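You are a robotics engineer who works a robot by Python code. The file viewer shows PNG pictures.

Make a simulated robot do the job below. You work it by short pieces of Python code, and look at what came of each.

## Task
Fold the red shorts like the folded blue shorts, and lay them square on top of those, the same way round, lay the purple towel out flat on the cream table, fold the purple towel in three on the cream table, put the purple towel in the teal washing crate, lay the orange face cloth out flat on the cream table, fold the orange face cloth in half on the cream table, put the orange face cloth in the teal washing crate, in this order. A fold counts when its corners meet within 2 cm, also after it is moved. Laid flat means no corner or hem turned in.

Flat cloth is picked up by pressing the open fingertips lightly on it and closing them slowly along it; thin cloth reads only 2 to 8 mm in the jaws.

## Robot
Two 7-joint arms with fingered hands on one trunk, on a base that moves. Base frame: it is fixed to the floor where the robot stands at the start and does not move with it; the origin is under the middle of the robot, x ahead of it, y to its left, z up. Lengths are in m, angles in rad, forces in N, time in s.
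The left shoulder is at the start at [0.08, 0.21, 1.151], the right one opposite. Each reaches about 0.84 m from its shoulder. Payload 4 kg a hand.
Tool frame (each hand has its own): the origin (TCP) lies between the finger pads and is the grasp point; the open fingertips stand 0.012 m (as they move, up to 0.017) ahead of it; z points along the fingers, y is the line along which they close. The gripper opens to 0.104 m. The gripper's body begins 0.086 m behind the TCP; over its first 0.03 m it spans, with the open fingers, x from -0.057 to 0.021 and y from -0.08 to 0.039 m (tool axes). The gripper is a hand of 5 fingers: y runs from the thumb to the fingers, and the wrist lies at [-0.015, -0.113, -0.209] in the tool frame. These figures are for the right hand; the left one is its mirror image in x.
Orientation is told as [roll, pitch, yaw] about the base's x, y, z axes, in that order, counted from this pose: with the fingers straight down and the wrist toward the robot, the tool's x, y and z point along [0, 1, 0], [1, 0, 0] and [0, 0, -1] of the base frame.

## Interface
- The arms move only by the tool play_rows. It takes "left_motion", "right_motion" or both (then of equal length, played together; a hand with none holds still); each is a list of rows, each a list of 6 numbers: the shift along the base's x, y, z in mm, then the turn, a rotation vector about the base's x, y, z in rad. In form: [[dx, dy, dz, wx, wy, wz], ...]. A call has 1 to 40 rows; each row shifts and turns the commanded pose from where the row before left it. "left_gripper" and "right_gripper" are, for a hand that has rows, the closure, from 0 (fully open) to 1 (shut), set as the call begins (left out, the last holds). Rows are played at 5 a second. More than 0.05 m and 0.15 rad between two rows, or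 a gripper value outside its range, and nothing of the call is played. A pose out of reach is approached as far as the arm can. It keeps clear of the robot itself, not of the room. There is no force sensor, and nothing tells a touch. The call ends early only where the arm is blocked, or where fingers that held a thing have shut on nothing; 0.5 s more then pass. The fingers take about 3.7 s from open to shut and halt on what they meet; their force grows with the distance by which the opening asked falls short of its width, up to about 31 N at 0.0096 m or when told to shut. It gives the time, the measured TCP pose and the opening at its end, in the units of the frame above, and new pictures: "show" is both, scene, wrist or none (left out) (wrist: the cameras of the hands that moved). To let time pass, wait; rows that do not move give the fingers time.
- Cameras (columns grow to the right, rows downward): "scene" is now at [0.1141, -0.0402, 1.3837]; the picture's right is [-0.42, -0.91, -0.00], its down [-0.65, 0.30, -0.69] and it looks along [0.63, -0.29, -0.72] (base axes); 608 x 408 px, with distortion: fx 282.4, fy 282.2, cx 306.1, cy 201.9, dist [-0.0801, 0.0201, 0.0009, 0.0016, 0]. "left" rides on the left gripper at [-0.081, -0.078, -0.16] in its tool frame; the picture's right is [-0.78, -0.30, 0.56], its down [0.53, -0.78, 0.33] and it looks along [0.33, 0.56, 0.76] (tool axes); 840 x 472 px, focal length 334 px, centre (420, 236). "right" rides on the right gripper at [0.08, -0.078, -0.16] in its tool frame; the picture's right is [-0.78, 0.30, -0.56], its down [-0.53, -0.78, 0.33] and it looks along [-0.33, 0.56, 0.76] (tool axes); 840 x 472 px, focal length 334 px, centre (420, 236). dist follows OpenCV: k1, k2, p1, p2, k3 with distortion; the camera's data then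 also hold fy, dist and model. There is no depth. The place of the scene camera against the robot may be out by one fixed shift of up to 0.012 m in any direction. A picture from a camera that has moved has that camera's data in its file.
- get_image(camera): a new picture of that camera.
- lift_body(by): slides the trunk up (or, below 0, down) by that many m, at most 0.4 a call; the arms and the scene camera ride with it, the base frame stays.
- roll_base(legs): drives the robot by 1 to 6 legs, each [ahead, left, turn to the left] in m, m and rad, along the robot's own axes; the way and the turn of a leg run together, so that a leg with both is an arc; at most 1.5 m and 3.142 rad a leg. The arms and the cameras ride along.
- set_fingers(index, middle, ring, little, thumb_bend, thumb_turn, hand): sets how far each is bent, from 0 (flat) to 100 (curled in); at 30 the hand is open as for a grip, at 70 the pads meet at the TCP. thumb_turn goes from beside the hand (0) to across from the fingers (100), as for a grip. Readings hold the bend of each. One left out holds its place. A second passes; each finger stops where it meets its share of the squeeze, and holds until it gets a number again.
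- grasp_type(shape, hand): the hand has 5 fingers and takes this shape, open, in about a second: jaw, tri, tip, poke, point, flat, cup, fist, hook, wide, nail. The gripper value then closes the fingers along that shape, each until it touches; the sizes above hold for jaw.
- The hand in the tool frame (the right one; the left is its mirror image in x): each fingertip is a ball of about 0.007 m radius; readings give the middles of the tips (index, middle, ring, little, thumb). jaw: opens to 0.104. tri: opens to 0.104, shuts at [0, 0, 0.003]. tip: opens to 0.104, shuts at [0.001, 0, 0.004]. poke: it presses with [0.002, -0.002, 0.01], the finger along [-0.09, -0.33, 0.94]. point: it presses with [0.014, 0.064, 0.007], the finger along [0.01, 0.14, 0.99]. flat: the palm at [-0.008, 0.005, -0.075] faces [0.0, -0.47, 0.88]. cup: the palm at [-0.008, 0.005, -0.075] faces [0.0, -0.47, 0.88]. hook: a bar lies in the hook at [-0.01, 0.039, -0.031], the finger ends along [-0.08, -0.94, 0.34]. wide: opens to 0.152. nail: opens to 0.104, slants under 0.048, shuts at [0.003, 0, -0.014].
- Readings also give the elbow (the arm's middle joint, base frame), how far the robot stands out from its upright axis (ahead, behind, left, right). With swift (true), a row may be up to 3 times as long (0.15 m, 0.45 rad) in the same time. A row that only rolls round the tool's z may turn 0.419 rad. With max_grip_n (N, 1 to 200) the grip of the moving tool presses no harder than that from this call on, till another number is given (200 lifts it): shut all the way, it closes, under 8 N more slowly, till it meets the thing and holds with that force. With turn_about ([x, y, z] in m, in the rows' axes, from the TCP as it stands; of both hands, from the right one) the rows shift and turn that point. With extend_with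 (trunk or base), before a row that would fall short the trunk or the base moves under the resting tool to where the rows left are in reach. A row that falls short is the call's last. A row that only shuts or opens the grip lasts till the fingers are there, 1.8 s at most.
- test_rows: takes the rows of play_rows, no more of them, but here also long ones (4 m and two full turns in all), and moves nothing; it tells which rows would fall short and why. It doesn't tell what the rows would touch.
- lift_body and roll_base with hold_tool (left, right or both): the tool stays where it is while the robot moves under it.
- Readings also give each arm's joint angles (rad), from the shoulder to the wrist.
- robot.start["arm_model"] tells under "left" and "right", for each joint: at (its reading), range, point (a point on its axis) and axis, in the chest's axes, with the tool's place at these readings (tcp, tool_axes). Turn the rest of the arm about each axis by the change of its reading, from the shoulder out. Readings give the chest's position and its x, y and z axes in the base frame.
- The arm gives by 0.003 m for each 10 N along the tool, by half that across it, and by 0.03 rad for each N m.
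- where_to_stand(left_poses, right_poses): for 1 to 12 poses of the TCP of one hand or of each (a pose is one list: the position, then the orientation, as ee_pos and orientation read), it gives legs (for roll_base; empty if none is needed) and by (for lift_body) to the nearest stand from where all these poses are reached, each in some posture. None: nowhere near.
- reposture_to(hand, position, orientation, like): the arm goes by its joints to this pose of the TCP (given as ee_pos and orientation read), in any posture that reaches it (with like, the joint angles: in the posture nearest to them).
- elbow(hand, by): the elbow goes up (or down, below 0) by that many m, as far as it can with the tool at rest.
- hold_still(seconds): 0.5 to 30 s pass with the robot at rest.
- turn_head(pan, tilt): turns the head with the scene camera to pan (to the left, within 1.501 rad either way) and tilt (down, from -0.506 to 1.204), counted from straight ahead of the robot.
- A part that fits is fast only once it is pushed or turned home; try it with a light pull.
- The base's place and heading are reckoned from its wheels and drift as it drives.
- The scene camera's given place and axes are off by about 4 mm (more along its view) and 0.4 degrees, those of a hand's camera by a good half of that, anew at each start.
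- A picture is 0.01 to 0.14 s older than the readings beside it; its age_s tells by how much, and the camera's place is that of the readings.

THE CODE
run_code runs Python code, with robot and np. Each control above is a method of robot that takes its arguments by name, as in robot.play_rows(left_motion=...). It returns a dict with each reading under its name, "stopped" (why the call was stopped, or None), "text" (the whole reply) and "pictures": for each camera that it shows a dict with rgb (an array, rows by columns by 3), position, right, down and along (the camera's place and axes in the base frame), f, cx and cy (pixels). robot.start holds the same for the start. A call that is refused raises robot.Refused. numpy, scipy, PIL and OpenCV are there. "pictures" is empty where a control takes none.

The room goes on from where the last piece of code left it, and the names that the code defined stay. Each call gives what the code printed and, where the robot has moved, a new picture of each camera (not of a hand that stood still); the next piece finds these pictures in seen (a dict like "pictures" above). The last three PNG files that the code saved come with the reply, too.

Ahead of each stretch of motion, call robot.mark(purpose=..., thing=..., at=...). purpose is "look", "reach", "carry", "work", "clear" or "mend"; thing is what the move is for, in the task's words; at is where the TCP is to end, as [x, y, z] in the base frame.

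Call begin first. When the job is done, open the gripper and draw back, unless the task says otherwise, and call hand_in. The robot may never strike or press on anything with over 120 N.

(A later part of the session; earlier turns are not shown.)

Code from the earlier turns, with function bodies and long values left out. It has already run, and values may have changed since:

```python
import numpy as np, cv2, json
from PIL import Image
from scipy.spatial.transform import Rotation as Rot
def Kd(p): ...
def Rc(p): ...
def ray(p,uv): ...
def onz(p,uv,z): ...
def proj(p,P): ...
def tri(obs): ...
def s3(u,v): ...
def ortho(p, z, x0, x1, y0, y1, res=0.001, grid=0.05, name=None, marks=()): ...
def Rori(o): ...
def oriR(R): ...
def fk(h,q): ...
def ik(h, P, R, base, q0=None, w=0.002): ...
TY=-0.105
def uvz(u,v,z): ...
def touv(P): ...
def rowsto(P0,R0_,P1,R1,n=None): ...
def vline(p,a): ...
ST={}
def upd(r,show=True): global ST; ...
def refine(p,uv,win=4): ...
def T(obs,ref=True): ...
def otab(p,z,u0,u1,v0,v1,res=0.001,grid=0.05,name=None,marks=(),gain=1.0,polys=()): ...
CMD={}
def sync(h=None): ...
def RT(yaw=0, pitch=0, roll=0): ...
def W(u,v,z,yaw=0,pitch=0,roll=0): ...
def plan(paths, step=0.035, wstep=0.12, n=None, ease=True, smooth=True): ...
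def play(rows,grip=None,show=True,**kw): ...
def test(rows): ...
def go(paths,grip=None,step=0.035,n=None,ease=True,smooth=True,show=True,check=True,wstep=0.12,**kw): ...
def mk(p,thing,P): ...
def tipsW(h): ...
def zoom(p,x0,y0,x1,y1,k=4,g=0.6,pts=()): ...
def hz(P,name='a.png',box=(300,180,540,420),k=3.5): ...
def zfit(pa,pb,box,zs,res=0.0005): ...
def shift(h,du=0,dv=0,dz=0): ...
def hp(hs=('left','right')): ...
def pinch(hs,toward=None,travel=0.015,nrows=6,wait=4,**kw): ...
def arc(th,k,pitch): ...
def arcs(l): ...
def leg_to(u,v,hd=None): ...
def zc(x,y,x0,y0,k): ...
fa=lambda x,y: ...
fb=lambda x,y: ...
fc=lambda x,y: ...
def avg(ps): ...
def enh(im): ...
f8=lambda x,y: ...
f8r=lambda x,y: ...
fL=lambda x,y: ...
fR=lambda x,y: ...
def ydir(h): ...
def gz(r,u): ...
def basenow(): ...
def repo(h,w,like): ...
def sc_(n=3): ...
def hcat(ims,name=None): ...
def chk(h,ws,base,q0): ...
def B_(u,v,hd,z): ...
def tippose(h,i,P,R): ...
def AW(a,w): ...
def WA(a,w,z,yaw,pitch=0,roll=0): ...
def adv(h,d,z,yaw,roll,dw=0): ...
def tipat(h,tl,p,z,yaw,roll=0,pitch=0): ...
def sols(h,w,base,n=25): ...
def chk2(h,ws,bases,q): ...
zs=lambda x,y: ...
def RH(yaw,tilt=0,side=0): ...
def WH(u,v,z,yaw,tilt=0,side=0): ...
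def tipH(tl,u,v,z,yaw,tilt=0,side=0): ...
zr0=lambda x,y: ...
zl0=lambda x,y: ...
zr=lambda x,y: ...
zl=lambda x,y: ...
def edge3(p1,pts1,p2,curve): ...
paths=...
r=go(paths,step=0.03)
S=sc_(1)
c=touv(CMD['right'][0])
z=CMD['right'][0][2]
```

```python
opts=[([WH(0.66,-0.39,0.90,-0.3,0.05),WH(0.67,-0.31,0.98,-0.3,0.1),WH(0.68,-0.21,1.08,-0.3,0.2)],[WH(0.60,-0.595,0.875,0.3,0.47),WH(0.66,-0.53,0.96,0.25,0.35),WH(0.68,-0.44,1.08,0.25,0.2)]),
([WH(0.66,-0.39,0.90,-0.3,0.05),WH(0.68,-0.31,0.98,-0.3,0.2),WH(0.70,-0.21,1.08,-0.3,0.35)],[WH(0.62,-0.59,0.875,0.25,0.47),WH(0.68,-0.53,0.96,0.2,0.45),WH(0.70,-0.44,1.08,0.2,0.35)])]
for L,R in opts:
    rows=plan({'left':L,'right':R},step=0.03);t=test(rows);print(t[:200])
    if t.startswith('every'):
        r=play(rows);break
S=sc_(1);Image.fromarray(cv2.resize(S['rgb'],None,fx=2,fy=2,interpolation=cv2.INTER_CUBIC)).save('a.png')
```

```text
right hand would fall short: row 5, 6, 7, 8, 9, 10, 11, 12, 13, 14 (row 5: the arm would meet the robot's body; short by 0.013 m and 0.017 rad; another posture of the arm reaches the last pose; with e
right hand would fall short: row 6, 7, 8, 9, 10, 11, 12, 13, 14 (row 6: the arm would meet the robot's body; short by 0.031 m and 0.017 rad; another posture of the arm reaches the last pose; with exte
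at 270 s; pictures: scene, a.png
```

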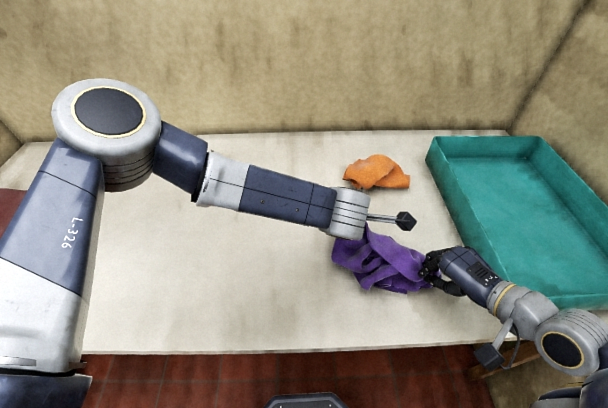

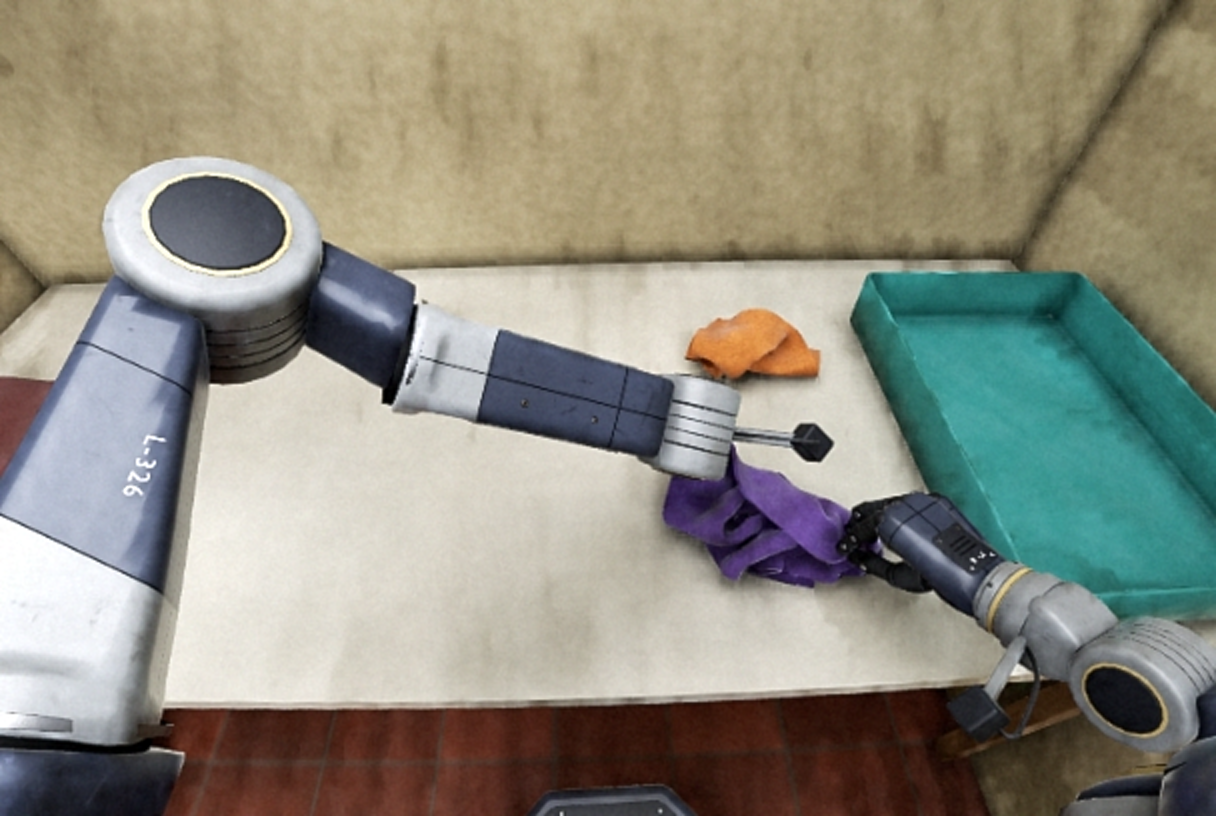

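```python
r=go({'left':[WH(0.66,-0.39,0.90,-0.3,0.05)],'right':[WH(0.625,-0.595,0.878,0.3,0.45)]},step=0.03)
r=robot.elbow(hand='right',by=-0.2);upd(r);sync('right')
paths={'left':[WH(0.67,-0.31,0.98,-0.3,0.1),WH(0.68,-0.21,1.08,-0.3,0.2)],'right':[WH(0.66,-0.53,0.975,0.3,0.3),WH(0.68,-0.44,1.08,0.3,0.2)]}
r=go(paths,step=0.03)
S=sc_(1);Image.fromarray(cv2.resize(S['rgb'],None,fx=2,fy=2,interpolation=cv2.INTER_CUBIC)).save('a.png')
```

```text
t 272.1 stopped None base [0.1261, -0.3619, -0.112] chest z 1.1513
  left uv [ 0.6608 -0.3888] z 0.8994 ori [0.005, -0.052, -0.405] gap 0.0 elbow [0.512, -0.128, 1.247] q [0.162, 1.866, -2.032, 1.712, 1.016, -0.927, 1.571]
  right uv [ 0.6254 -0.5942] z 0.8782 ori [0.002, -0.449, 0.195] gap 0.0 elbow [0.218, -0.87, 1.221] q [1.297, 1.758, -2.346, 2.103, 2.471, 0.515, -0.85]
  err left [ 0.9  1.1 -0.6] [ 0.004 -0.004  0.   ] bend [67.0, 70.0, 72.0, 72.0, 69.0, 100.0] tips [[-0.0072, 0.0049, 0.0054], [0.008, 0.0052, 0.0055], [0.0283, -0.0002, -0.0002], [0.0423, 0.0013, -0.0118], [-0.0013, -0.01, 0.0029]]
  err right [0.5 0.7 0.2] [0.002 0.001 0.001] bend [70.0, 70.0, 72.0, 72.0, 71.0, 100.0] tips [[0.0061, 0.0039, 0.0037], [-0.0108, 0.0028, 0.0048], [-0.0268, -0.0001, 0.0016], [-0.0429, 0.002, -0.0124], [-0.0002, -0.007, 0.0023]]
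t 273.1 stopped None base [0.1261, -0.3619, -0.112] chest z 1.1506
  left uv [ 0.6607 -0.3884] z 0.8991 ori [0.005, -0.051, -0.405] gap 0.0 elbow [0.512, -0.128, 1.247] q [0.164, 1.866, -2.032, 1.712, 1.018, -0.925, 1.569]
  right uv [ 0.6252 -0.5943] z 0.8782 ori [0.003, -0.449, 0.195] gap 0.0 elbow [0.164, -0.879, 1.153] q [1.475, 1.539, -2.168, 2.105, 2.845, 0.377, -1.438]
NOT PLAYED: right hand would fall short: row 2, 3, 4, 5, 6, 7, 8, 9, 10, 11 (row 2: the arm would meet the robot's body; short by 0.01 m and 0.017 rad; another posture of the arm reaches the last pose; with extend_with the robot looks for a place from which the rows are in reach)
at 273 s; pictures: scene, right, left, a.png
```

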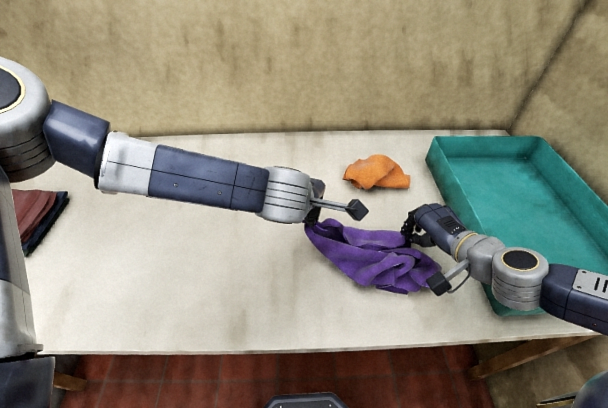

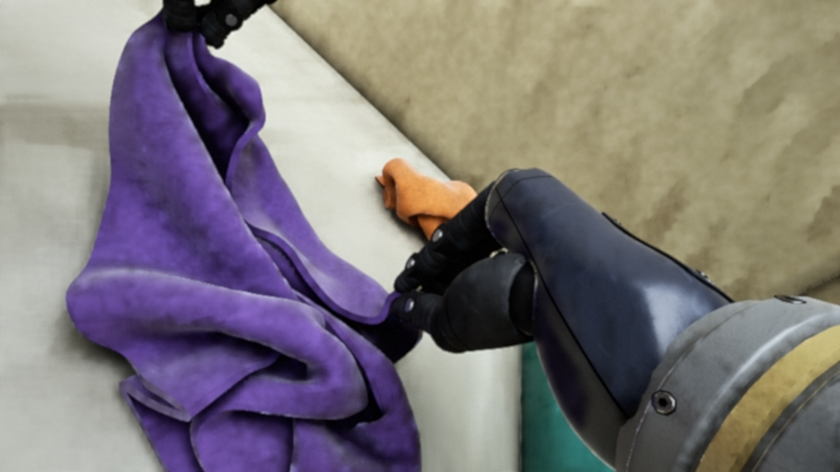

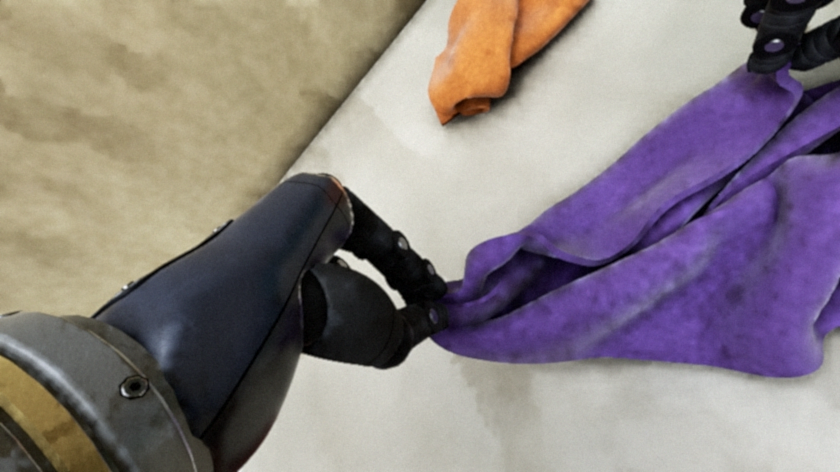

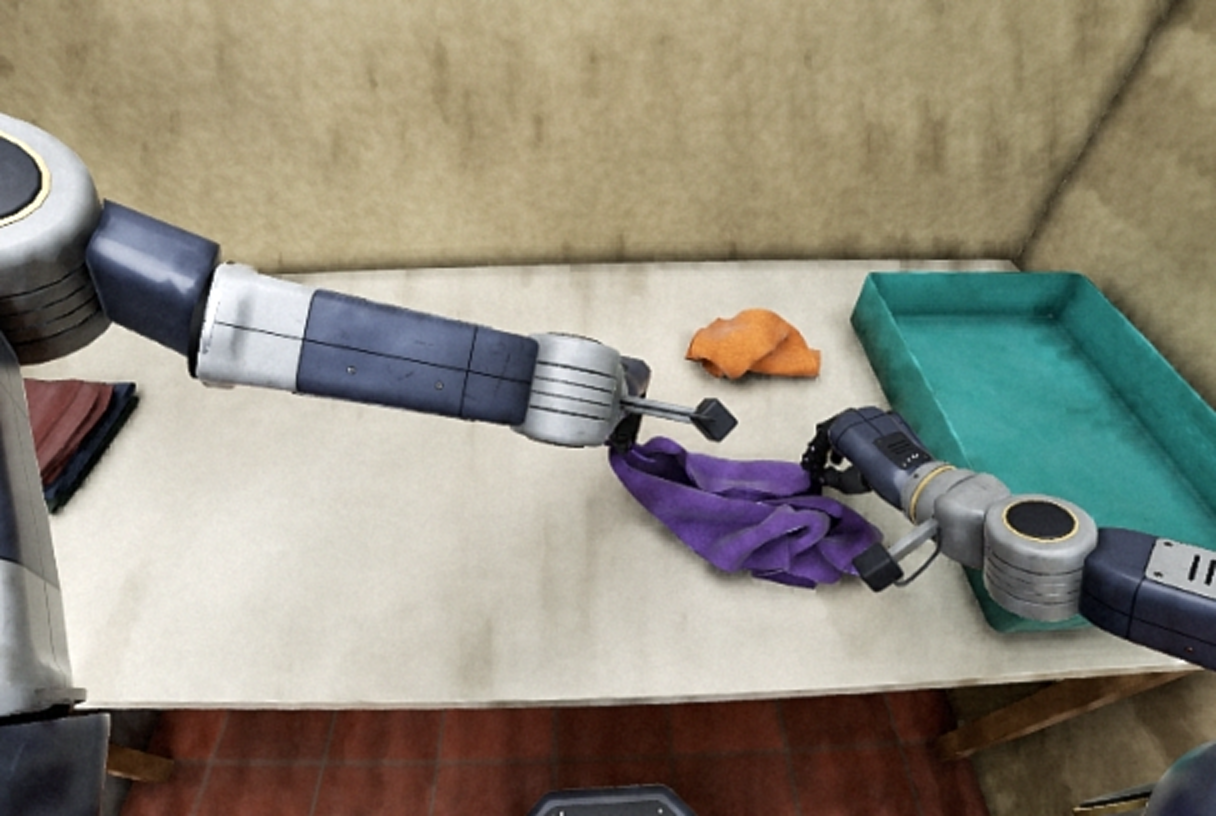

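```python
def jpath(h,q1,q0=None,n=9):
    b=basenow();Rb=Rot.from_euler('z',b[2]).as_matrix();q0=np.array(ST[h+'_joint angles']) if q0 is None else q0
    o='left' if h=='right' else 'right';out=[]
    for s in np.linspace(0,1,n):
        p,Rr,pts=fk(h,q0+s*(q1-q0));Pw=Rb@p+np.array([b[0],b[1],b[3]]);out.append((*touv(Pw).round(3),Pw[2].round(3),np.linalg.norm(Pw-np.array(ST[o+'_ee_pos'])).round(3)))
    return np.array(out)
for w in [WH(0.65,-0.57,0.97,0.4,0.15),WH(0.66,-0.58,0.95,0.6,0.1),WH(0.65,-0.56,0.97,0.7,0.2)]:
    q,e,el=ik('right',w[0],w[1],basenow(),np.array([1.3,1.5,-1.7,2.0,1.6,-0.7,0.0]));print(q,e,el[2]);print(jpath('right',q).T)
```

```text
[ 1.27  1.63 -1.58  1.98  1.33 -0.79  0.43] 0.0 1.171
[[ 0.62   0.63   0.628  0.62   0.613  0.61   0.615  0.628  0.649]
 [-0.593 -0.556 -0.526 -0.505 -0.496 -0.5   -0.514 -0.538 -0.568]
 [ 0.881  0.914  0.938  0.95   0.954  0.953  0.952  0.956  0.969]
 [ 0.209  0.171  0.146  0.133  0.13   0.134  0.144  0.163  0.193]]
[ 1.24  1.61 -1.62  1.82  1.63 -0.77 -0.05] 0.0 1.163
[[ 0.62   0.634  0.639  0.639  0.637  0.636  0.639  0.647  0.659]
 [-0.593 -0.565 -0.542 -0.526 -0.518 -0.521 -0.532 -0.552 -0.579]
 [ 0.881  0.908  0.927  0.939  0.944  0.944  0.944  0.945  0.95 ]
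 [ 0.209  0.179  0.158  0.145  0.14   0.142  0.152  0.171  0.197]]
[ 1.29  1.55 -1.55  1.87  1.7  -0.76 -0.19] 0.0 1.145
[[ 0.62   0.634  0.64   0.639  0.636  0.635  0.636  0.641  0.65 ]
 [-0.593 -0.564 -0.539 -0.521 -0.511 -0.511 -0.519 -0.536 -0.56 ]
 [ 0.881  0.911  0.935  0.951  0.96   0.964  0.965  0.967  0.971]
 [ 0.209  0.178  0.156  0.144  0.139  0.141  0.149  0.164  0.186]]
at 273 s; pictures: none, as the robot has not moved
```

```python
r=go({'left':[WH(0.67,-0.35,0.935,-0.35,0.07)]},step=0.03,show=False)
w=WH(0.66,-0.565,0.96,0.6,0.1)
q,e,el=ik('right',w[0],w[1],basenow(),np.array([1.25,1.5,-1.55,1.85,1.6,-0.8,-0.05]))
r=repo('right',w,q)
paths={'left':[WH(0.68,-0.21,1.08,-0.35,0.2)],'right':[WH(0.68,-0.445,1.08,0.35,0.2)]}
r=go(paths,step=0.03)
S=sc_(1);Image.fromarray(cv2.resize(S['rgb'],None,fx=2,fy=2,interpolation=cv2.INTER_CUBIC)).save('a.png')
```

```text
Traceback (most recent call last):
  File "code132", line 4, in <module>
    r=repo('right',w,q)
  File "code42", line 5, in repo
    r=robot.reposture_to(hand=h,position=[float(x) for x in w[0]],orientation=[float(x) for x in oriR(w[1])],like=[float(x) for x in like]);upd(r);sync(h);return r
Refused: it found no way there; nothing moved
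at 275 s; pictures: scene, left
```

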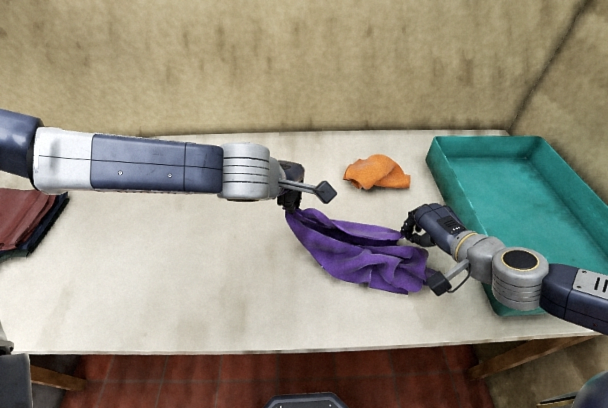

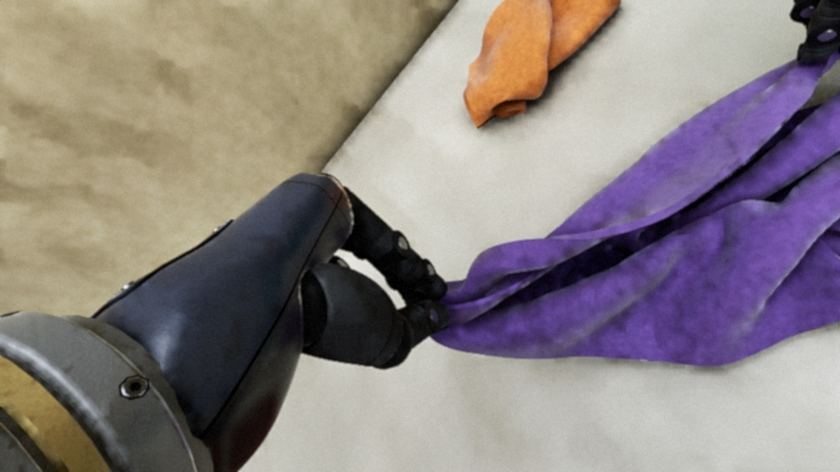

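```python
done=False
for w in [WH(0.66,-0.595,0.96,0.7,0.1),WH(0.64,-0.59,0.99,0.8,0.2),WH(0.68,-0.60,0.93,0.9,0.0),WH(0.62,-0.59,1.0,0.4,0.3),WH(0.70,-0.58,1.02,0.5,0.2)]:
    q,e,el=ik('right',w[0],w[1],basenow(),np.array([1.25,1.5,-1.55,1.85,1.7,-0.8,-0.2]))
    jp=jpath('right',q);print(q,e,jp[:,3].min(),jp[:,3].max())
    if jp[:,3].max()>0.275: continue
    try:
        r=repo('right',w,q);done=True;break
    except robot.Refused as ex: print(ex)
```

```text
[ 1.26  1.54 -1.53  1.74  1.75 -0.89 -0.29] 0.0 0.18 0.257
it found no way there; nothing moved
[ 1.35  1.48 -1.42  1.8   1.86 -0.95 -0.46] 0.0 0.18 0.257
it found no way there; nothing moved
[ 1.11  1.49 -1.53  1.52  1.83 -1.05 -0.59] 0.0 0.182 0.257
it found no way there; nothing moved
[ 1.51  1.48 -1.45  2.13  1.33 -0.8   0.28] 0.0 0.172 0.257
it found no way there; nothing moved
[ 1.19  1.67 -1.47  1.74  1.63 -0.81  0.07] 0.0 0.18 0.257
it found no way there; nothing moved
at 275 s; pictures: scene
```

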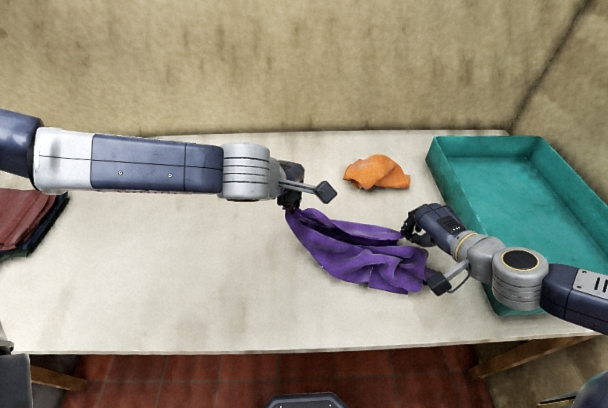

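```python
r=robot.lift_body(by=0.24);upd(r);sync()
zl_=ST['left_ee_pos'][2]
for w in [WH(0.66,-0.595,zl_+0.01,0.6,0.1),WH(0.64,-0.59,zl_+0.04,0.8,0.2),WH(0.62,-0.59,zl_+0.04,0.4,0.3)]:
    q,e,el=ik('right',w[0],w[1],basenow(),np.array([1.25,1.5,-1.55,1.85,1.7,-0.8,-0.2]))
    jp=jpath('right',q);print(q,e,jp[:,3].min(),jp[:,3].max())
    if jp[:,3].max()>0.275: continue
    try:
        r=repo('right',w,q);break
    except robot.Refused as ex: print(ex)
```

```text
t 278.4 stopped None base [0.1261, -0.3619, -0.112] chest z 1.3913
  left uv [ 0.6708 -0.3484] z 1.1733 ori [0.0, -0.066, -0.454] gap 0.0 elbow [0.497, -0.07, 1.491] q [0.372, 1.888, -1.902, 1.789, 1.068, -0.897, 1.368]
  right uv [ 0.6258 -0.5944] z 1.1172 ori [0.002, -0.449, 0.195] gap 0.0 elbow [0.162, -0.879, 1.389] q [1.482, 1.527, -2.166, 2.101, 2.854, 0.374, -1.461]
[ 1.27  1.54 -1.6   1.79  1.62 -0.81 -0.12] 0.0 0.179 0.257
it found no way there; nothing moved
[ 1.36  1.45 -1.47  1.8   1.83 -0.92 -0.47] 0.0 0.181 0.257
it found no way there; nothing moved
[ 1.52  1.38 -1.52  2.13  1.23 -0.79  0.26] 0.0001 0.167 0.257
it found no way there; nothing moved
at 279 s; pictures: scene, right, left
```

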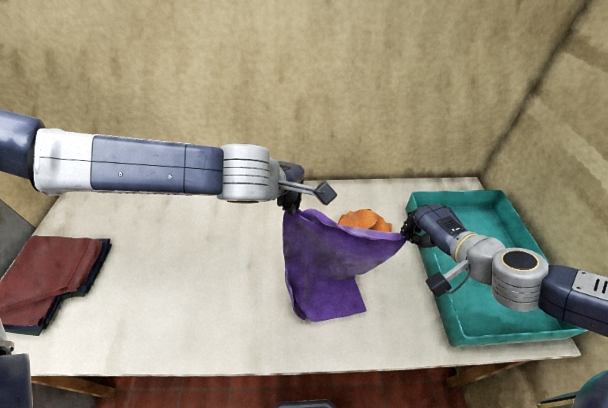

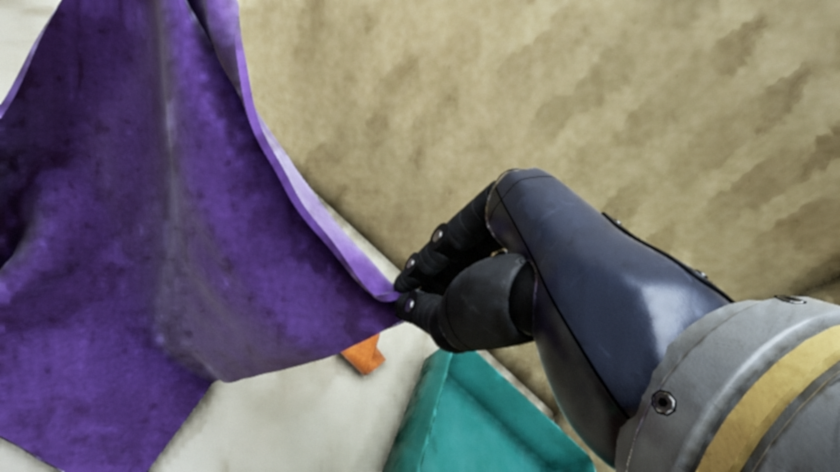

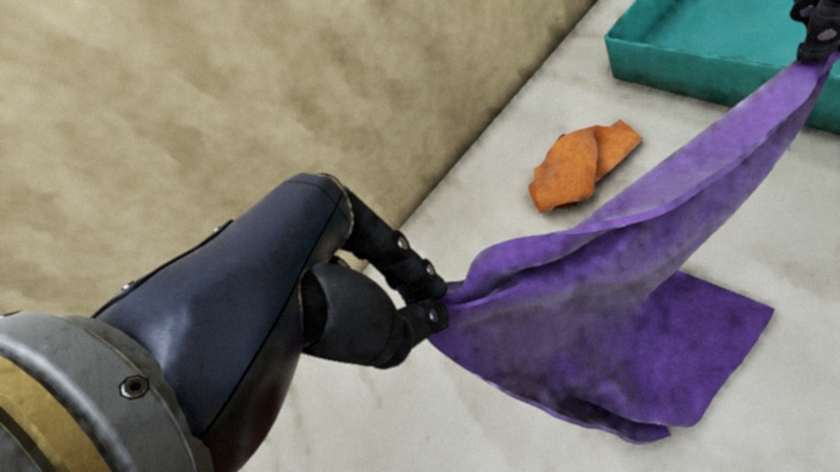

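```python
c=touv(CMD['right'][0]);z=CMD['right'][0][2];y0,t0=0.3,0.45
for nm,w in [('fwd',WH(c[0]+0.12,c[1],z,y0,t0)),('back',WH(c[0]-0.06,c[1],z,y0,t0)),('up',WH(c[0],c[1],z+0.08,y0,t0)),('down',WH(c[0],c[1],z-0.08,y0,t0)),('right',WH(c[0],c[1]-0.08,z,y0,t0)),('left',WH(c[0],c[1]+0.08,z,y0,t0)),('tilt-',WH(c[0],c[1],z,y0,0.0)),('tilt+',WH(c[0],c[1],z,y0,0.9)),('yaw-',WH(c[0],c[1],z,-0.2,t0)),('yaw+',WH(c[0],c[1],z,0.9,t0)),('side+',WH(c[0],c[1],z,y0,t0,0.5)),('side-',WH(c[0],c[1],z,y0,t0,-0.5))]:
    rows=plan({'right':[w]},step=0.01,wstep=0.05,ease=False);t=test(rows)
    q,e,el=ik('right',w[0],w[1],basenow(),np.array(ST['right_joint angles']))
    print(nm,len(rows['right']),t[:130],q)
print(ST["right joints allow a turn about the tool's z of"])
```

```text
fwd 12 every row is in reach [ 1.06  1.62 -2.15  1.68  2.84  0.28 -1.12]
back 7 every row is in reach [ 1.7   1.5  -2.25  2.23  2.73  0.34 -1.51]
up 9 right hand would fall short: row 7, 8, 9 (row 7: the arm would meet the robot's body; short by 0.009 m and 0.0 rad; another postur [ 1.41  1.94 -2.08  2.19  2.84  0.33 -1.04]
down 9 every row is in reach [ 1.52  1.22 -2.25  1.89  2.64  0.3  -1.53]
right 9 every row is in reach [ 1.64  1.53 -2.1   1.92  2.83  0.03 -1.48]
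left 8 every row is in reach [ 1.09  1.6  -2.26  2.16  2.84  0.75 -1.21]
tilt- 9 every row is in reach [ 0.87  2.14 -2.51  1.93  2.84  0.11 -0.62]
tilt+ 10 every row is in reach [ 1.43  1.41 -2.52  1.92  1.65  0.88 -0.48]
yaw- 11 every row is in reach [ 1.65  0.66 -2.05  2.2   2.84  1.09 -2.15]
yaw+ 12 every row is in reach [ 1.42  1.52 -2.03  1.69  2.84 -0.53 -1.66]
side+ 10 every row is in reach [ 1.58  1.39 -2.08  1.86  2.84 -0.13 -1.12]
side- 11 every row is in reach [ 1.25  1.5  -2.27  2.19  2.78  0.92 -1.79]
[0.349, -3.84]
at 279 s; pictures: scene
```

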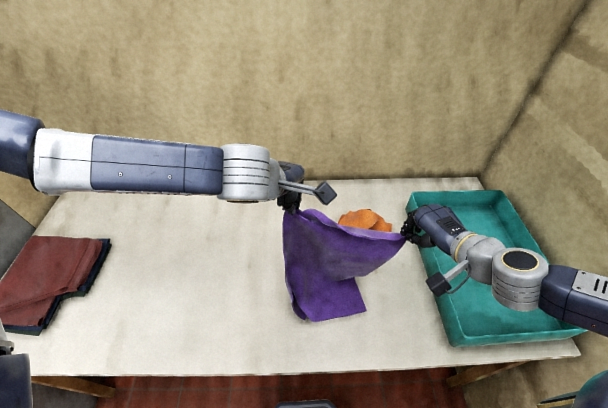

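```python
zl_=CMD['left'][0][2]
R_=[WH(0.635,-0.59,z+0.005,0.85,0.42),WH(0.655,-0.56,z+0.03,0.85,0.1),WH(0.67,-0.47,zl_,0.55,0.05),WH(0.67,-0.40,zl_+0.06,0.35,0.1)]
L_=[WH(0.67,-0.345,zl_,-0.35,0.07),WH(0.67,-0.31,zl_,-0.35,0.07),WH(0.67,-0.215,zl_,-0.35,0.08),WH(0.67,-0.14,zl_+0.06,-0.35,0.1)]
chk2('right',R_,[basenow()]*4,np.array(ST['right_joint angles']))
rows=plan({'left':L_,'right':R_},step=0.03);print(len(rows['left']),test(rows))
```

```text
right [ 0.635 -0.59 ] 1.122 [ 1.39  1.56 -2.04  1.72  2.84 -0.44 -1.59] 0.0 elb [ 0.276  -0.8538] 1.399 wr [ 0.521  -0.7438] 1.267
right [ 0.655 -0.56 ] 1.147 [ 1.    1.99 -2.19  1.72  2.84 -0.36 -1.13] 0.0 elb [ 0.3709 -0.7905] 1.526 wr [ 0.5779 -0.6724] 1.344
right [ 0.67 -0.47] 1.173 [ 0.69  2.14 -2.17  1.83  1.56 -0.28  0.69] 0.0004 elb [ 0.4182 -0.7242] 1.565 wr [ 0.5735 -0.549 ] 1.377
right [ 0.67 -0.4 ] 1.233 [ 0.57  2.14 -1.88  1.86  1.31 -0.71  1.21] 0.0 elb [ 0.4374 -0.706 ] 1.56 wr [ 0.5496 -0.4589] 1.43
16 right hand would fall short: row 10 (row 10: the arm would meet the robot's body; short by 0.029 m and 0.087 rad; another posture of the arm reaches the last pose; with extend_with the robot looks for a place from which the rows are in reach)
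at 279 s; pictures: scene
```

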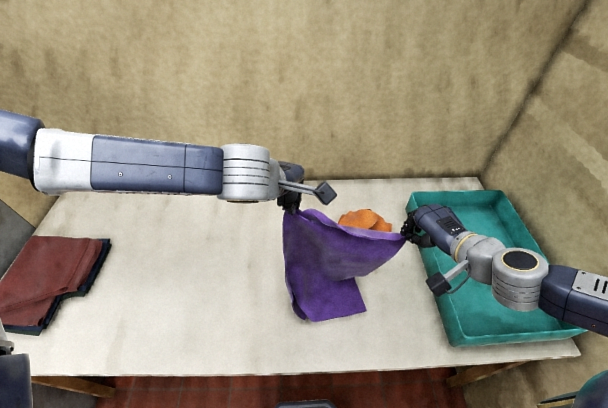

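```python
def sim(h,rows,every=3):
    P_,R_=CMD[h][0].copy(),CMD[h][1].copy();q=np.array(ST[h+'_joint angles']);b=basenow()
    for i,row in enumerate(rows[h]):
        P_=P_+np.array(row[:3])/1000;R_=Rot.from_rotvec(row[3:]).as_matrix()@R_
        q,e,el=ik(h,P_,R_,b,q)
        if i%every==every-1 or i==len(rows[h])-1: print('  ',i+1,q,e,'elb',touv(el),el[2])
for ym,tm in [(1.25,0.3),(1.3,0.15)]:
    R_=[WH(0.64,-0.59,z,0.85,0.45),WH(0.655,-0.58,z+0.01,ym,tm),WH(0.67,-0.54,z+0.03,1.1,0.0),WH(0.67,-0.45,zl_,0.7,0.0)]
    L_=[WH(0.67,-0.345,zl_,-0.35,0.07),WH(0.67,-0.33,zl_,-0.35,0.07),WH(0.67,-0.285,zl_,-0.35,0.07),WH(0.67,-0.195,zl_,-0.35,0.07)]
    rows=plan({'left':L_,'right':R_},step=0.03);print(len(rows['left']),test(rows)[:100]);sim('right',rows)
```

```text
16 right hand would fall short: row 14 (row 14: the arm would meet the robot's body; short by 0.008 m a
   3 [ 1.47  1.52 -2.09  1.89  2.8  -0.1  -1.51] 0.0 elb [ 0.251  -0.8554] 1.387
   6 [ 1.34  1.52 -2.01  1.63  2.79 -0.56 -1.59] 0.0 elb [ 0.2888 -0.8514] 1.387
   9 [ 1.11  1.63 -1.99  1.41  2.76 -0.87 -1.58] 0.0 elb [ 0.3551 -0.8314] 1.418
   12 [ 0.83  1.97 -2.17  1.56  2.73 -0.59 -1.1 ] 0.0 elb [ 0.4097 -0.7673] 1.521
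   15 [ 0.63  2.14 -2.22  1.73  2.26 -0.3  -0.12] 0.0001 elb [ 0.4271 -0.7132] 1.565
   16 [ 0.61  2.14 -2.19  1.75  2.05 -0.31  0.14] 0.0001 elb [ 0.4308 -0.7098] 1.565
16 right hand would fall short: row 14 (row 14: the arm would meet the robot's body; short by 0.008 m a
   3 [ 1.47  1.52 -2.08  1.89  2.8  -0.11 -1.51] 0.0 elb [ 0.251  -0.8554] 1.387
   6 [ 1.33  1.55 -2.02  1.64  2.78 -0.54 -1.57] 0.0 elb [ 0.2928 -0.851 ] 1.395
   9 [ 1.08  1.7  -2.04  1.45  2.74 -0.82 -1.53] 0.0 elb [ 0.3625 -0.8256] 1.44
   12 [ 0.83  1.97 -2.17  1.55  2.74 -0.59 -1.11] 0.0 elb [ 0.4097 -0.7673] 1.521
   15 [ 0.63  2.14 -2.22  1.73  2.26 -0.3  -0.12] 0.0001 elb [ 0.4271 -0.7132] 1.565
   16 [ 0.61  2.14 -2.19  1.75  2.05 -0.31  0.14] 0.0001 elb [ 0.4308 -0.7098] 1.565
at 279 s; pictures: scene
```

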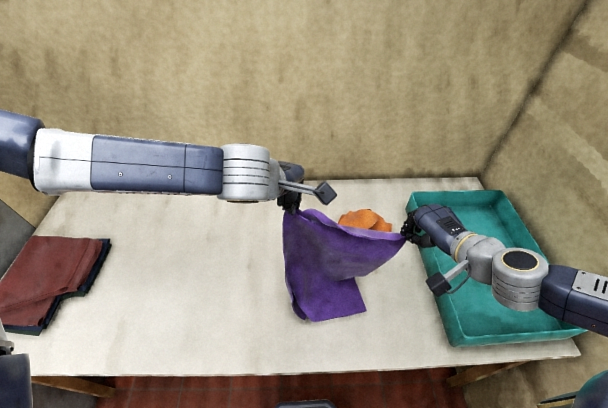

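```python
r=go({'right':[WH(0.65,-0.59,z+0.025,0.95,0.25)]},step=0.03,show=False)
r=robot.elbow(hand='right',by=-0.17);upd(r);sync('right')
R_=[WH(0.66,-0.50,zl_+0.02,0.6,0.12),WH(0.64,-0.385,zl_+0.10,0.35,0.15)]
L_=[WH(0.66,-0.245,zl_+0.02,-0.35,0.1),WH(0.64,-0.12,zl_+0.10,-0.35,0.15)]
rows=plan({'left':L_,'right':R_},step=0.03);t=test(rows);print(len(rows['left']),t[:100]);sim('right',rows);sim('left',rows)
```

```text
t 282.6 stopped None base [0.1261, -0.3619, -0.112] chest z 1.3914
  left uv [ 0.6711 -0.3482] z 1.1744 ori [0.002, -0.066, -0.454] gap 0.0 elbow [0.497, -0.07, 1.493] q [0.372, 1.894, -1.902, 1.789, 1.07, -0.895, 1.37]
  right uv [ 0.6495 -0.5906] z 1.143 ori [-0.002, -0.25, 0.843] gap 0.0 elbow [0.2, -0.837, 1.237] q [1.326, 1.044, -1.349, 1.681, 1.655, -1.141, -0.784]
11 every row is in reach
   3 [ 1.15  1.14 -1.35  1.83  1.33 -1.07 -0.17] 0.0 elb [ 0.3319 -0.8117] 1.265
   6 [ 0.9   1.27 -1.29  1.95  1.06 -1.22  0.43] 0.0 elb [ 0.4002 -0.7914] 1.298
   9 [ 0.64  1.4  -1.23  1.97  0.96 -1.42  0.82] 0.0 elb [ 0.463  -0.7486] 1.336
   11 [ 0.54  1.46 -1.2   1.97  0.94 -1.5   0.94] 0.0 elb [ 0.4838 -0.7263] 1.353
   3 [ 0.61  1.94 -1.89  1.9   1.06 -0.79  1.29] 0.0 elb [0.4605 0.0385] 1.505
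   6 [ 0.91  2.04 -1.85  2.    1.18 -0.62  1.11] 0.0 elb [0.3923 0.0846] 1.532
   9 [ 1.23  2.11 -1.7   2.02  1.56 -0.54  0.66] 0.0 elb [0.31   0.1121] 1.548
   11 [ 1.35  2.09 -1.59  2.01  1.71 -0.59  0.46] 0.0 elb [0.2826 0.1233] 1.539
at 283 s; pictures: scene, right
```

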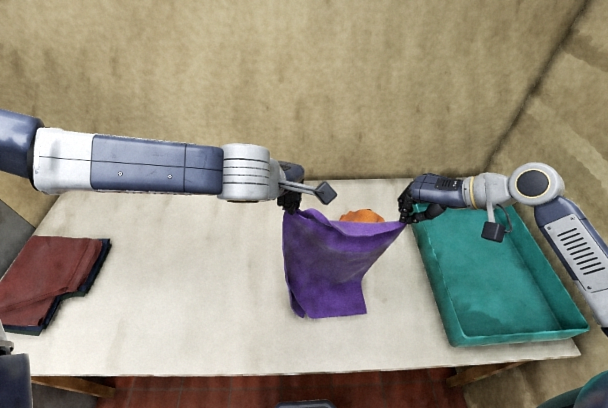

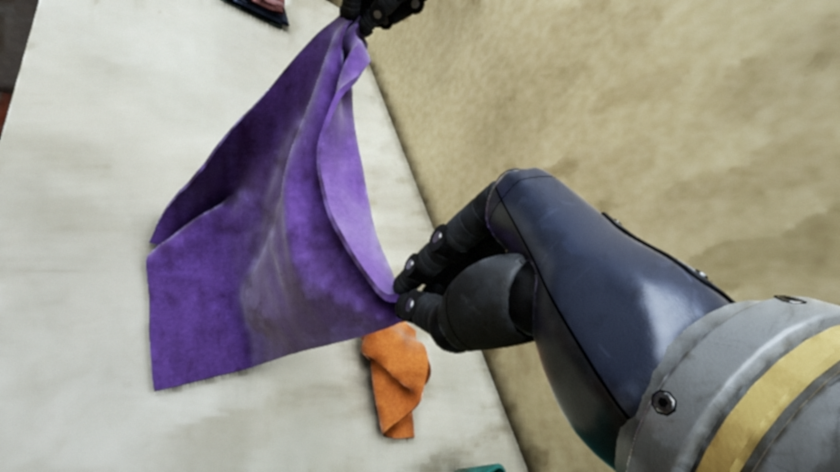

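```python
r=robot.elbow(hand='left',by=-0.18);upd(r,False);sync('left')
R_=[WH(0.65,-0.535,1.22,0.6,0.12),WH(0.62,-0.48,1.31,0.35,0.2)]
L_=[WH(0.65,-0.28,1.23,-0.35,0.1),WH(0.62,-0.215,1.31,-0.35,0.2)]
rows=plan({'left':L_,'right':R_},step=0.025);t=test(rows);print(len(rows['left']),t[:100]);sim('right',rows,5);sim('left',rows,5)
if t.startswith('every'): r=play(rows)
S=sc_(1);Image.fromarray(zoom(S,200,80,420,340,k=4,g=0.6)).save('a.png')
```

```text
10 every row is in reach
   5 [ 1.1   1.32 -1.27  1.93  1.29 -1.18  0.19] 0.0 elb [ 0.3512 -0.8227] 1.312
   10 [ 0.95  1.53 -1.09  2.11  1.19 -1.39  0.76] 0.0 elb [ 0.3991 -0.8096] 1.372
   5 [ 0.69  1.41 -1.29  1.98  0.94 -1.41  0.87] 0.0 elb [0.4597 0.0655] 1.337
   10 [ 0.91  1.48 -1.05  2.12  1.15 -1.47  0.76] 0.0 elb [0.4138 0.11  ] 1.354
t 287.5 stopped None base [0.1261, -0.3619, -0.112] chest z 1.3913
  left uv [ 0.6191 -0.2158] z 1.3099 ori [0.002, -0.202, -0.459] gap 0.0 elbow [0.422, 0.066, 1.354] q [0.92, 1.48, -1.037, 2.138, 1.162, -1.475, 0.763]
  right uv [ 0.6203 -0.4786] z 1.3103 ori [0.003, -0.201, 0.251] gap 0.0 elbow [0.31, -0.852, 1.386] q [0.972, 1.583, -1.105, 2.126, 1.227, -1.358, 0.794]
  err left [-1.  -0.7 -0.1] [ 0.001 -0.003 -0.004] bend [67.0, 70.0, 72.0, 72.0, 69.0, 100.0] tips [[-0.0072, 0.0049, 0.0054], [0.008, 0.0052, 0.0055], [0.0283, -0.0002, -0.0002], [0.0423, 0.0013, -0.0118], [-0.0013, -0.01, 0.0029]]
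  err right [0.4 1.3 0.3] [ 0.003 -0.     0.007] bend [70.0, 71.0, 72.0, 72.0, 71.0, 100.0] tips [[0.0077, 0.0034, 0.0032], [-0.0119, 0.0017, 0.0044], [-0.0268, -0.0001, 0.0016], [-0.0429, 0.002, -0.0124], [-0.0001, -0.0056, 0.0023]]
at 288 s; pictures: scene, right, left, a.png
```

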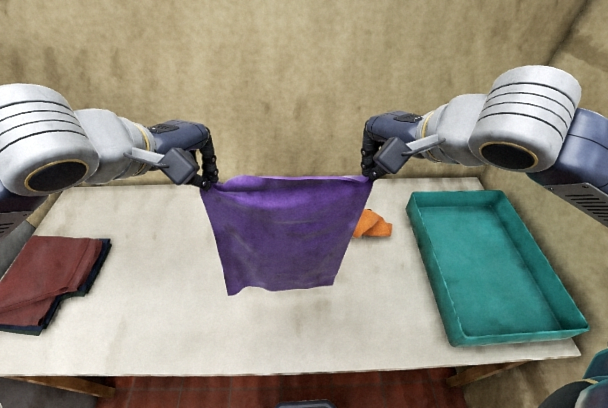

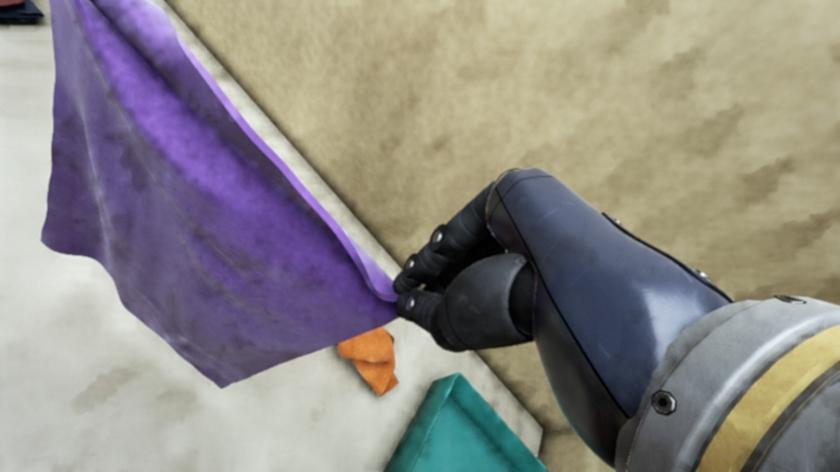

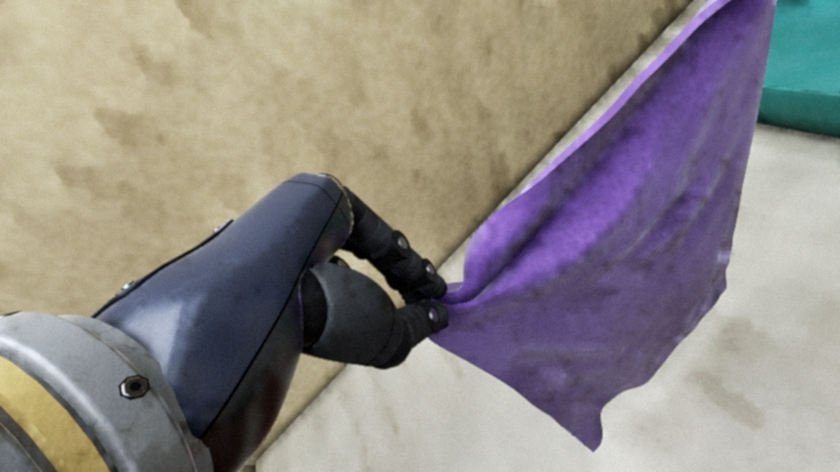

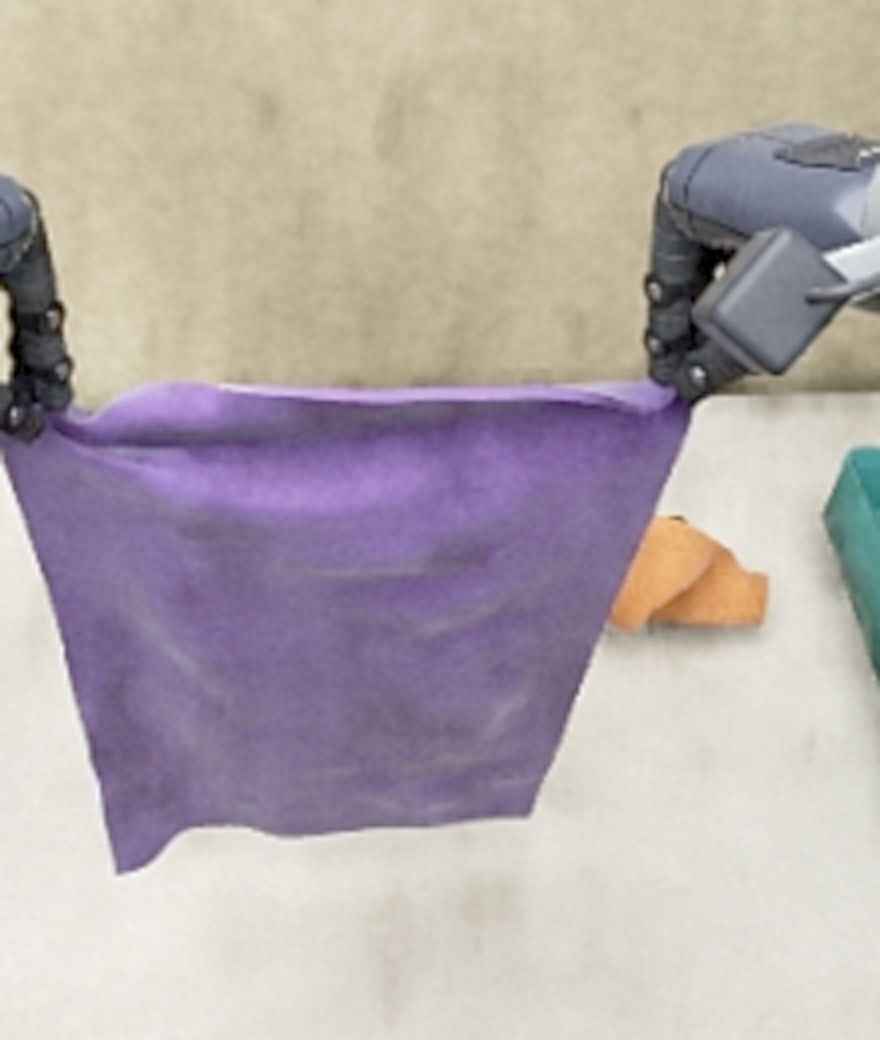

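```python
P=seen
c1=T([(P['left'],(596,451)),(P['right'],(41,241))],ref=True);c2=T([(P['left'],(726,289)),(P['right'],(223,388))],ref=True)
print(np.linalg.norm(c1-c2),np.linalg.norm(c1-np.array(ST['left_ee_pos'])),np.linalg.norm(c2-np.array(ST['right_ee_pos'])))
```

```text
[ 0.5961 -0.1651] 0.9094 [0.002, 0.002]
[ 0.6278 -0.4472] 0.8751 [0.0025, 0.0025]
0.28599879120881094 0.4043488398693772 0.4364055038774276
at 288 s; pictures: none, as the robot has not moved
```

```python
mk('work','purple towel, laid out flat',uvz(0.97,-0.39,0.82))
lg=leg_to(0.085,-0.25,0.0);print(lg)
r=robot.roll_base(legs=[lg]);upd(r);sync()
print(touv(np.r_[ST['robot x, y, heading'][:2],0]),ST['robot x, y, heading'][2]-TY)
```

```text
[-0.07867332405329783, 0.09641610635581645, 0.007000000000000006]
t 289.8 stopped None base [0.0556, -0.2559, -0.106] chest z 1.3913
  left uv [ 0.537  -0.1138] z 1.3108 ori [-0.002, -0.208, -0.45] gap 0.0 elbow [0.349, 0.173, 1.354] q [0.92, 1.478, -1.037, 2.138, 1.159, -1.473, 0.763]
  right uv [ 0.5398 -0.3765] z 1.3107 ori [-0.003, -0.202, 0.255] gap 0.0 elbow [0.245, -0.746, 1.387] q [0.969, 1.587, -1.108, 2.129, 1.218, -1.36, 0.803]
[ 0.0821 -0.2487] -0.0010000000000000009
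at 290 s; pictures: scene, right, left
```

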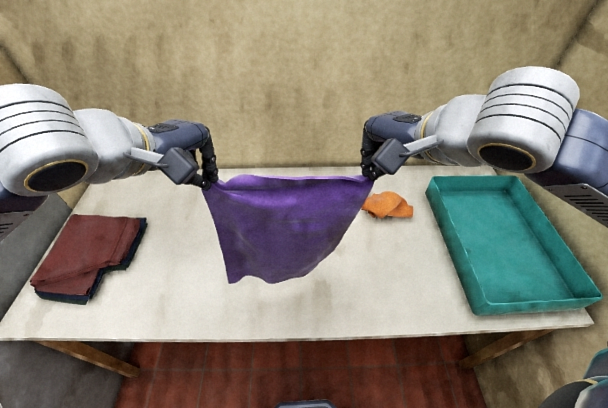

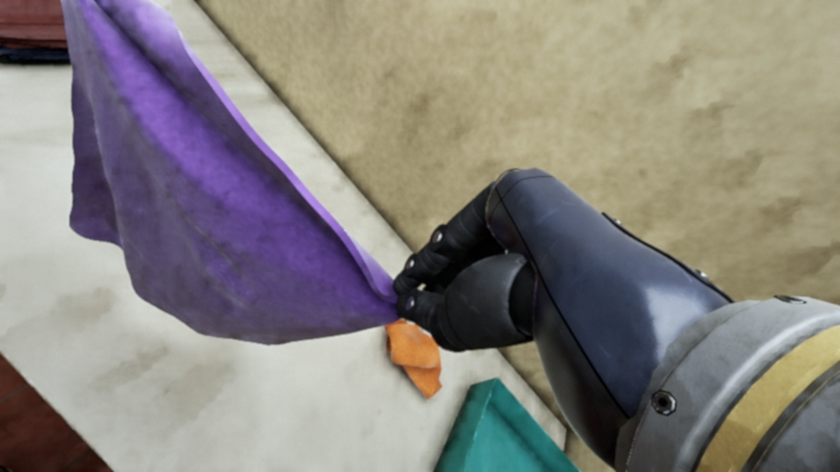

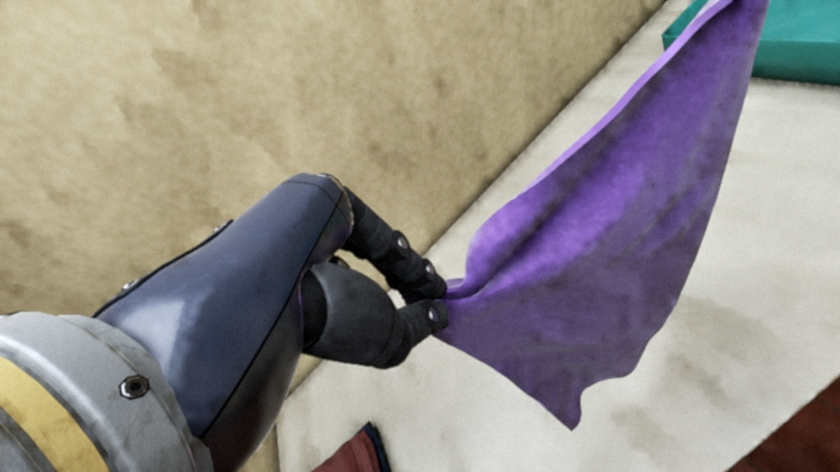

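```python
vL,vR=-0.114,-0.378
prof=[(0.54,0.025),(0.553,0.0),(0.60,-0.035),(0.70,-0.135),(0.82,-0.255)]
L_=[WH(u,vL,1.203+dz,-0.3,0.2) for u,dz in prof];R_=[WH(u,vR,1.237+dz,0.3,0.2) for u,dz in prof]
r=go({'left':L_,'right':R_},step=0.024)
S=sc_(1);Image.fromarray(zoom(S,200,120,420,340,k=4,g=0.6)).save('a.png')
```

```text
t 298.8 stopped None base [0.0558, -0.2562, -0.106] chest z 1.3918
  left uv [ 0.8207 -0.1156] z 0.948 ori [0.0, -0.197, -0.405] gap 0.0 elbow [0.414, -0.004, 1.242] q [0.23, 1.056, -1.436, 0.476, 1.246, -0.33, -0.051]
  right uv [ 0.821  -0.3806] z 0.981 ori [0.0, -0.202, 0.192] gap 0.0 elbow [0.356, -0.602, 1.263] q [0.312, 1.129, -1.569, 0.634, 1.134, -0.375, 0.201]
  err left [ 0.6 -1.7 -0. ] [0.001 0.003 0.   ] bend [67.0, 70.0, 72.0, 72.0, 69.0, 100.0] tips [[-0.0072, 0.0049, 0.0054], [0.008, 0.0052, 0.0055], [0.0283, -0.0002, -0.0002], [0.0423, 0.0013, -0.0118], [-0.0013, -0.01, 0.0029]]
  err right [ 0.7 -2.7 -1. ] [ 0.    -0.002 -0.003] bend [70.0, 71.0, 72.0, 72.0, 71.0, 100.0] tips [[0.0077, 0.0034, 0.0032], [-0.0119, 0.0017, 0.0044], [-0.0268, -0.0001, 0.0016], [-0.0429, 0.002, -0.0124], [-0.0001, -0.0056, 0.0023]]
at 299 s; pictures: scene, right, left, a.png
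```

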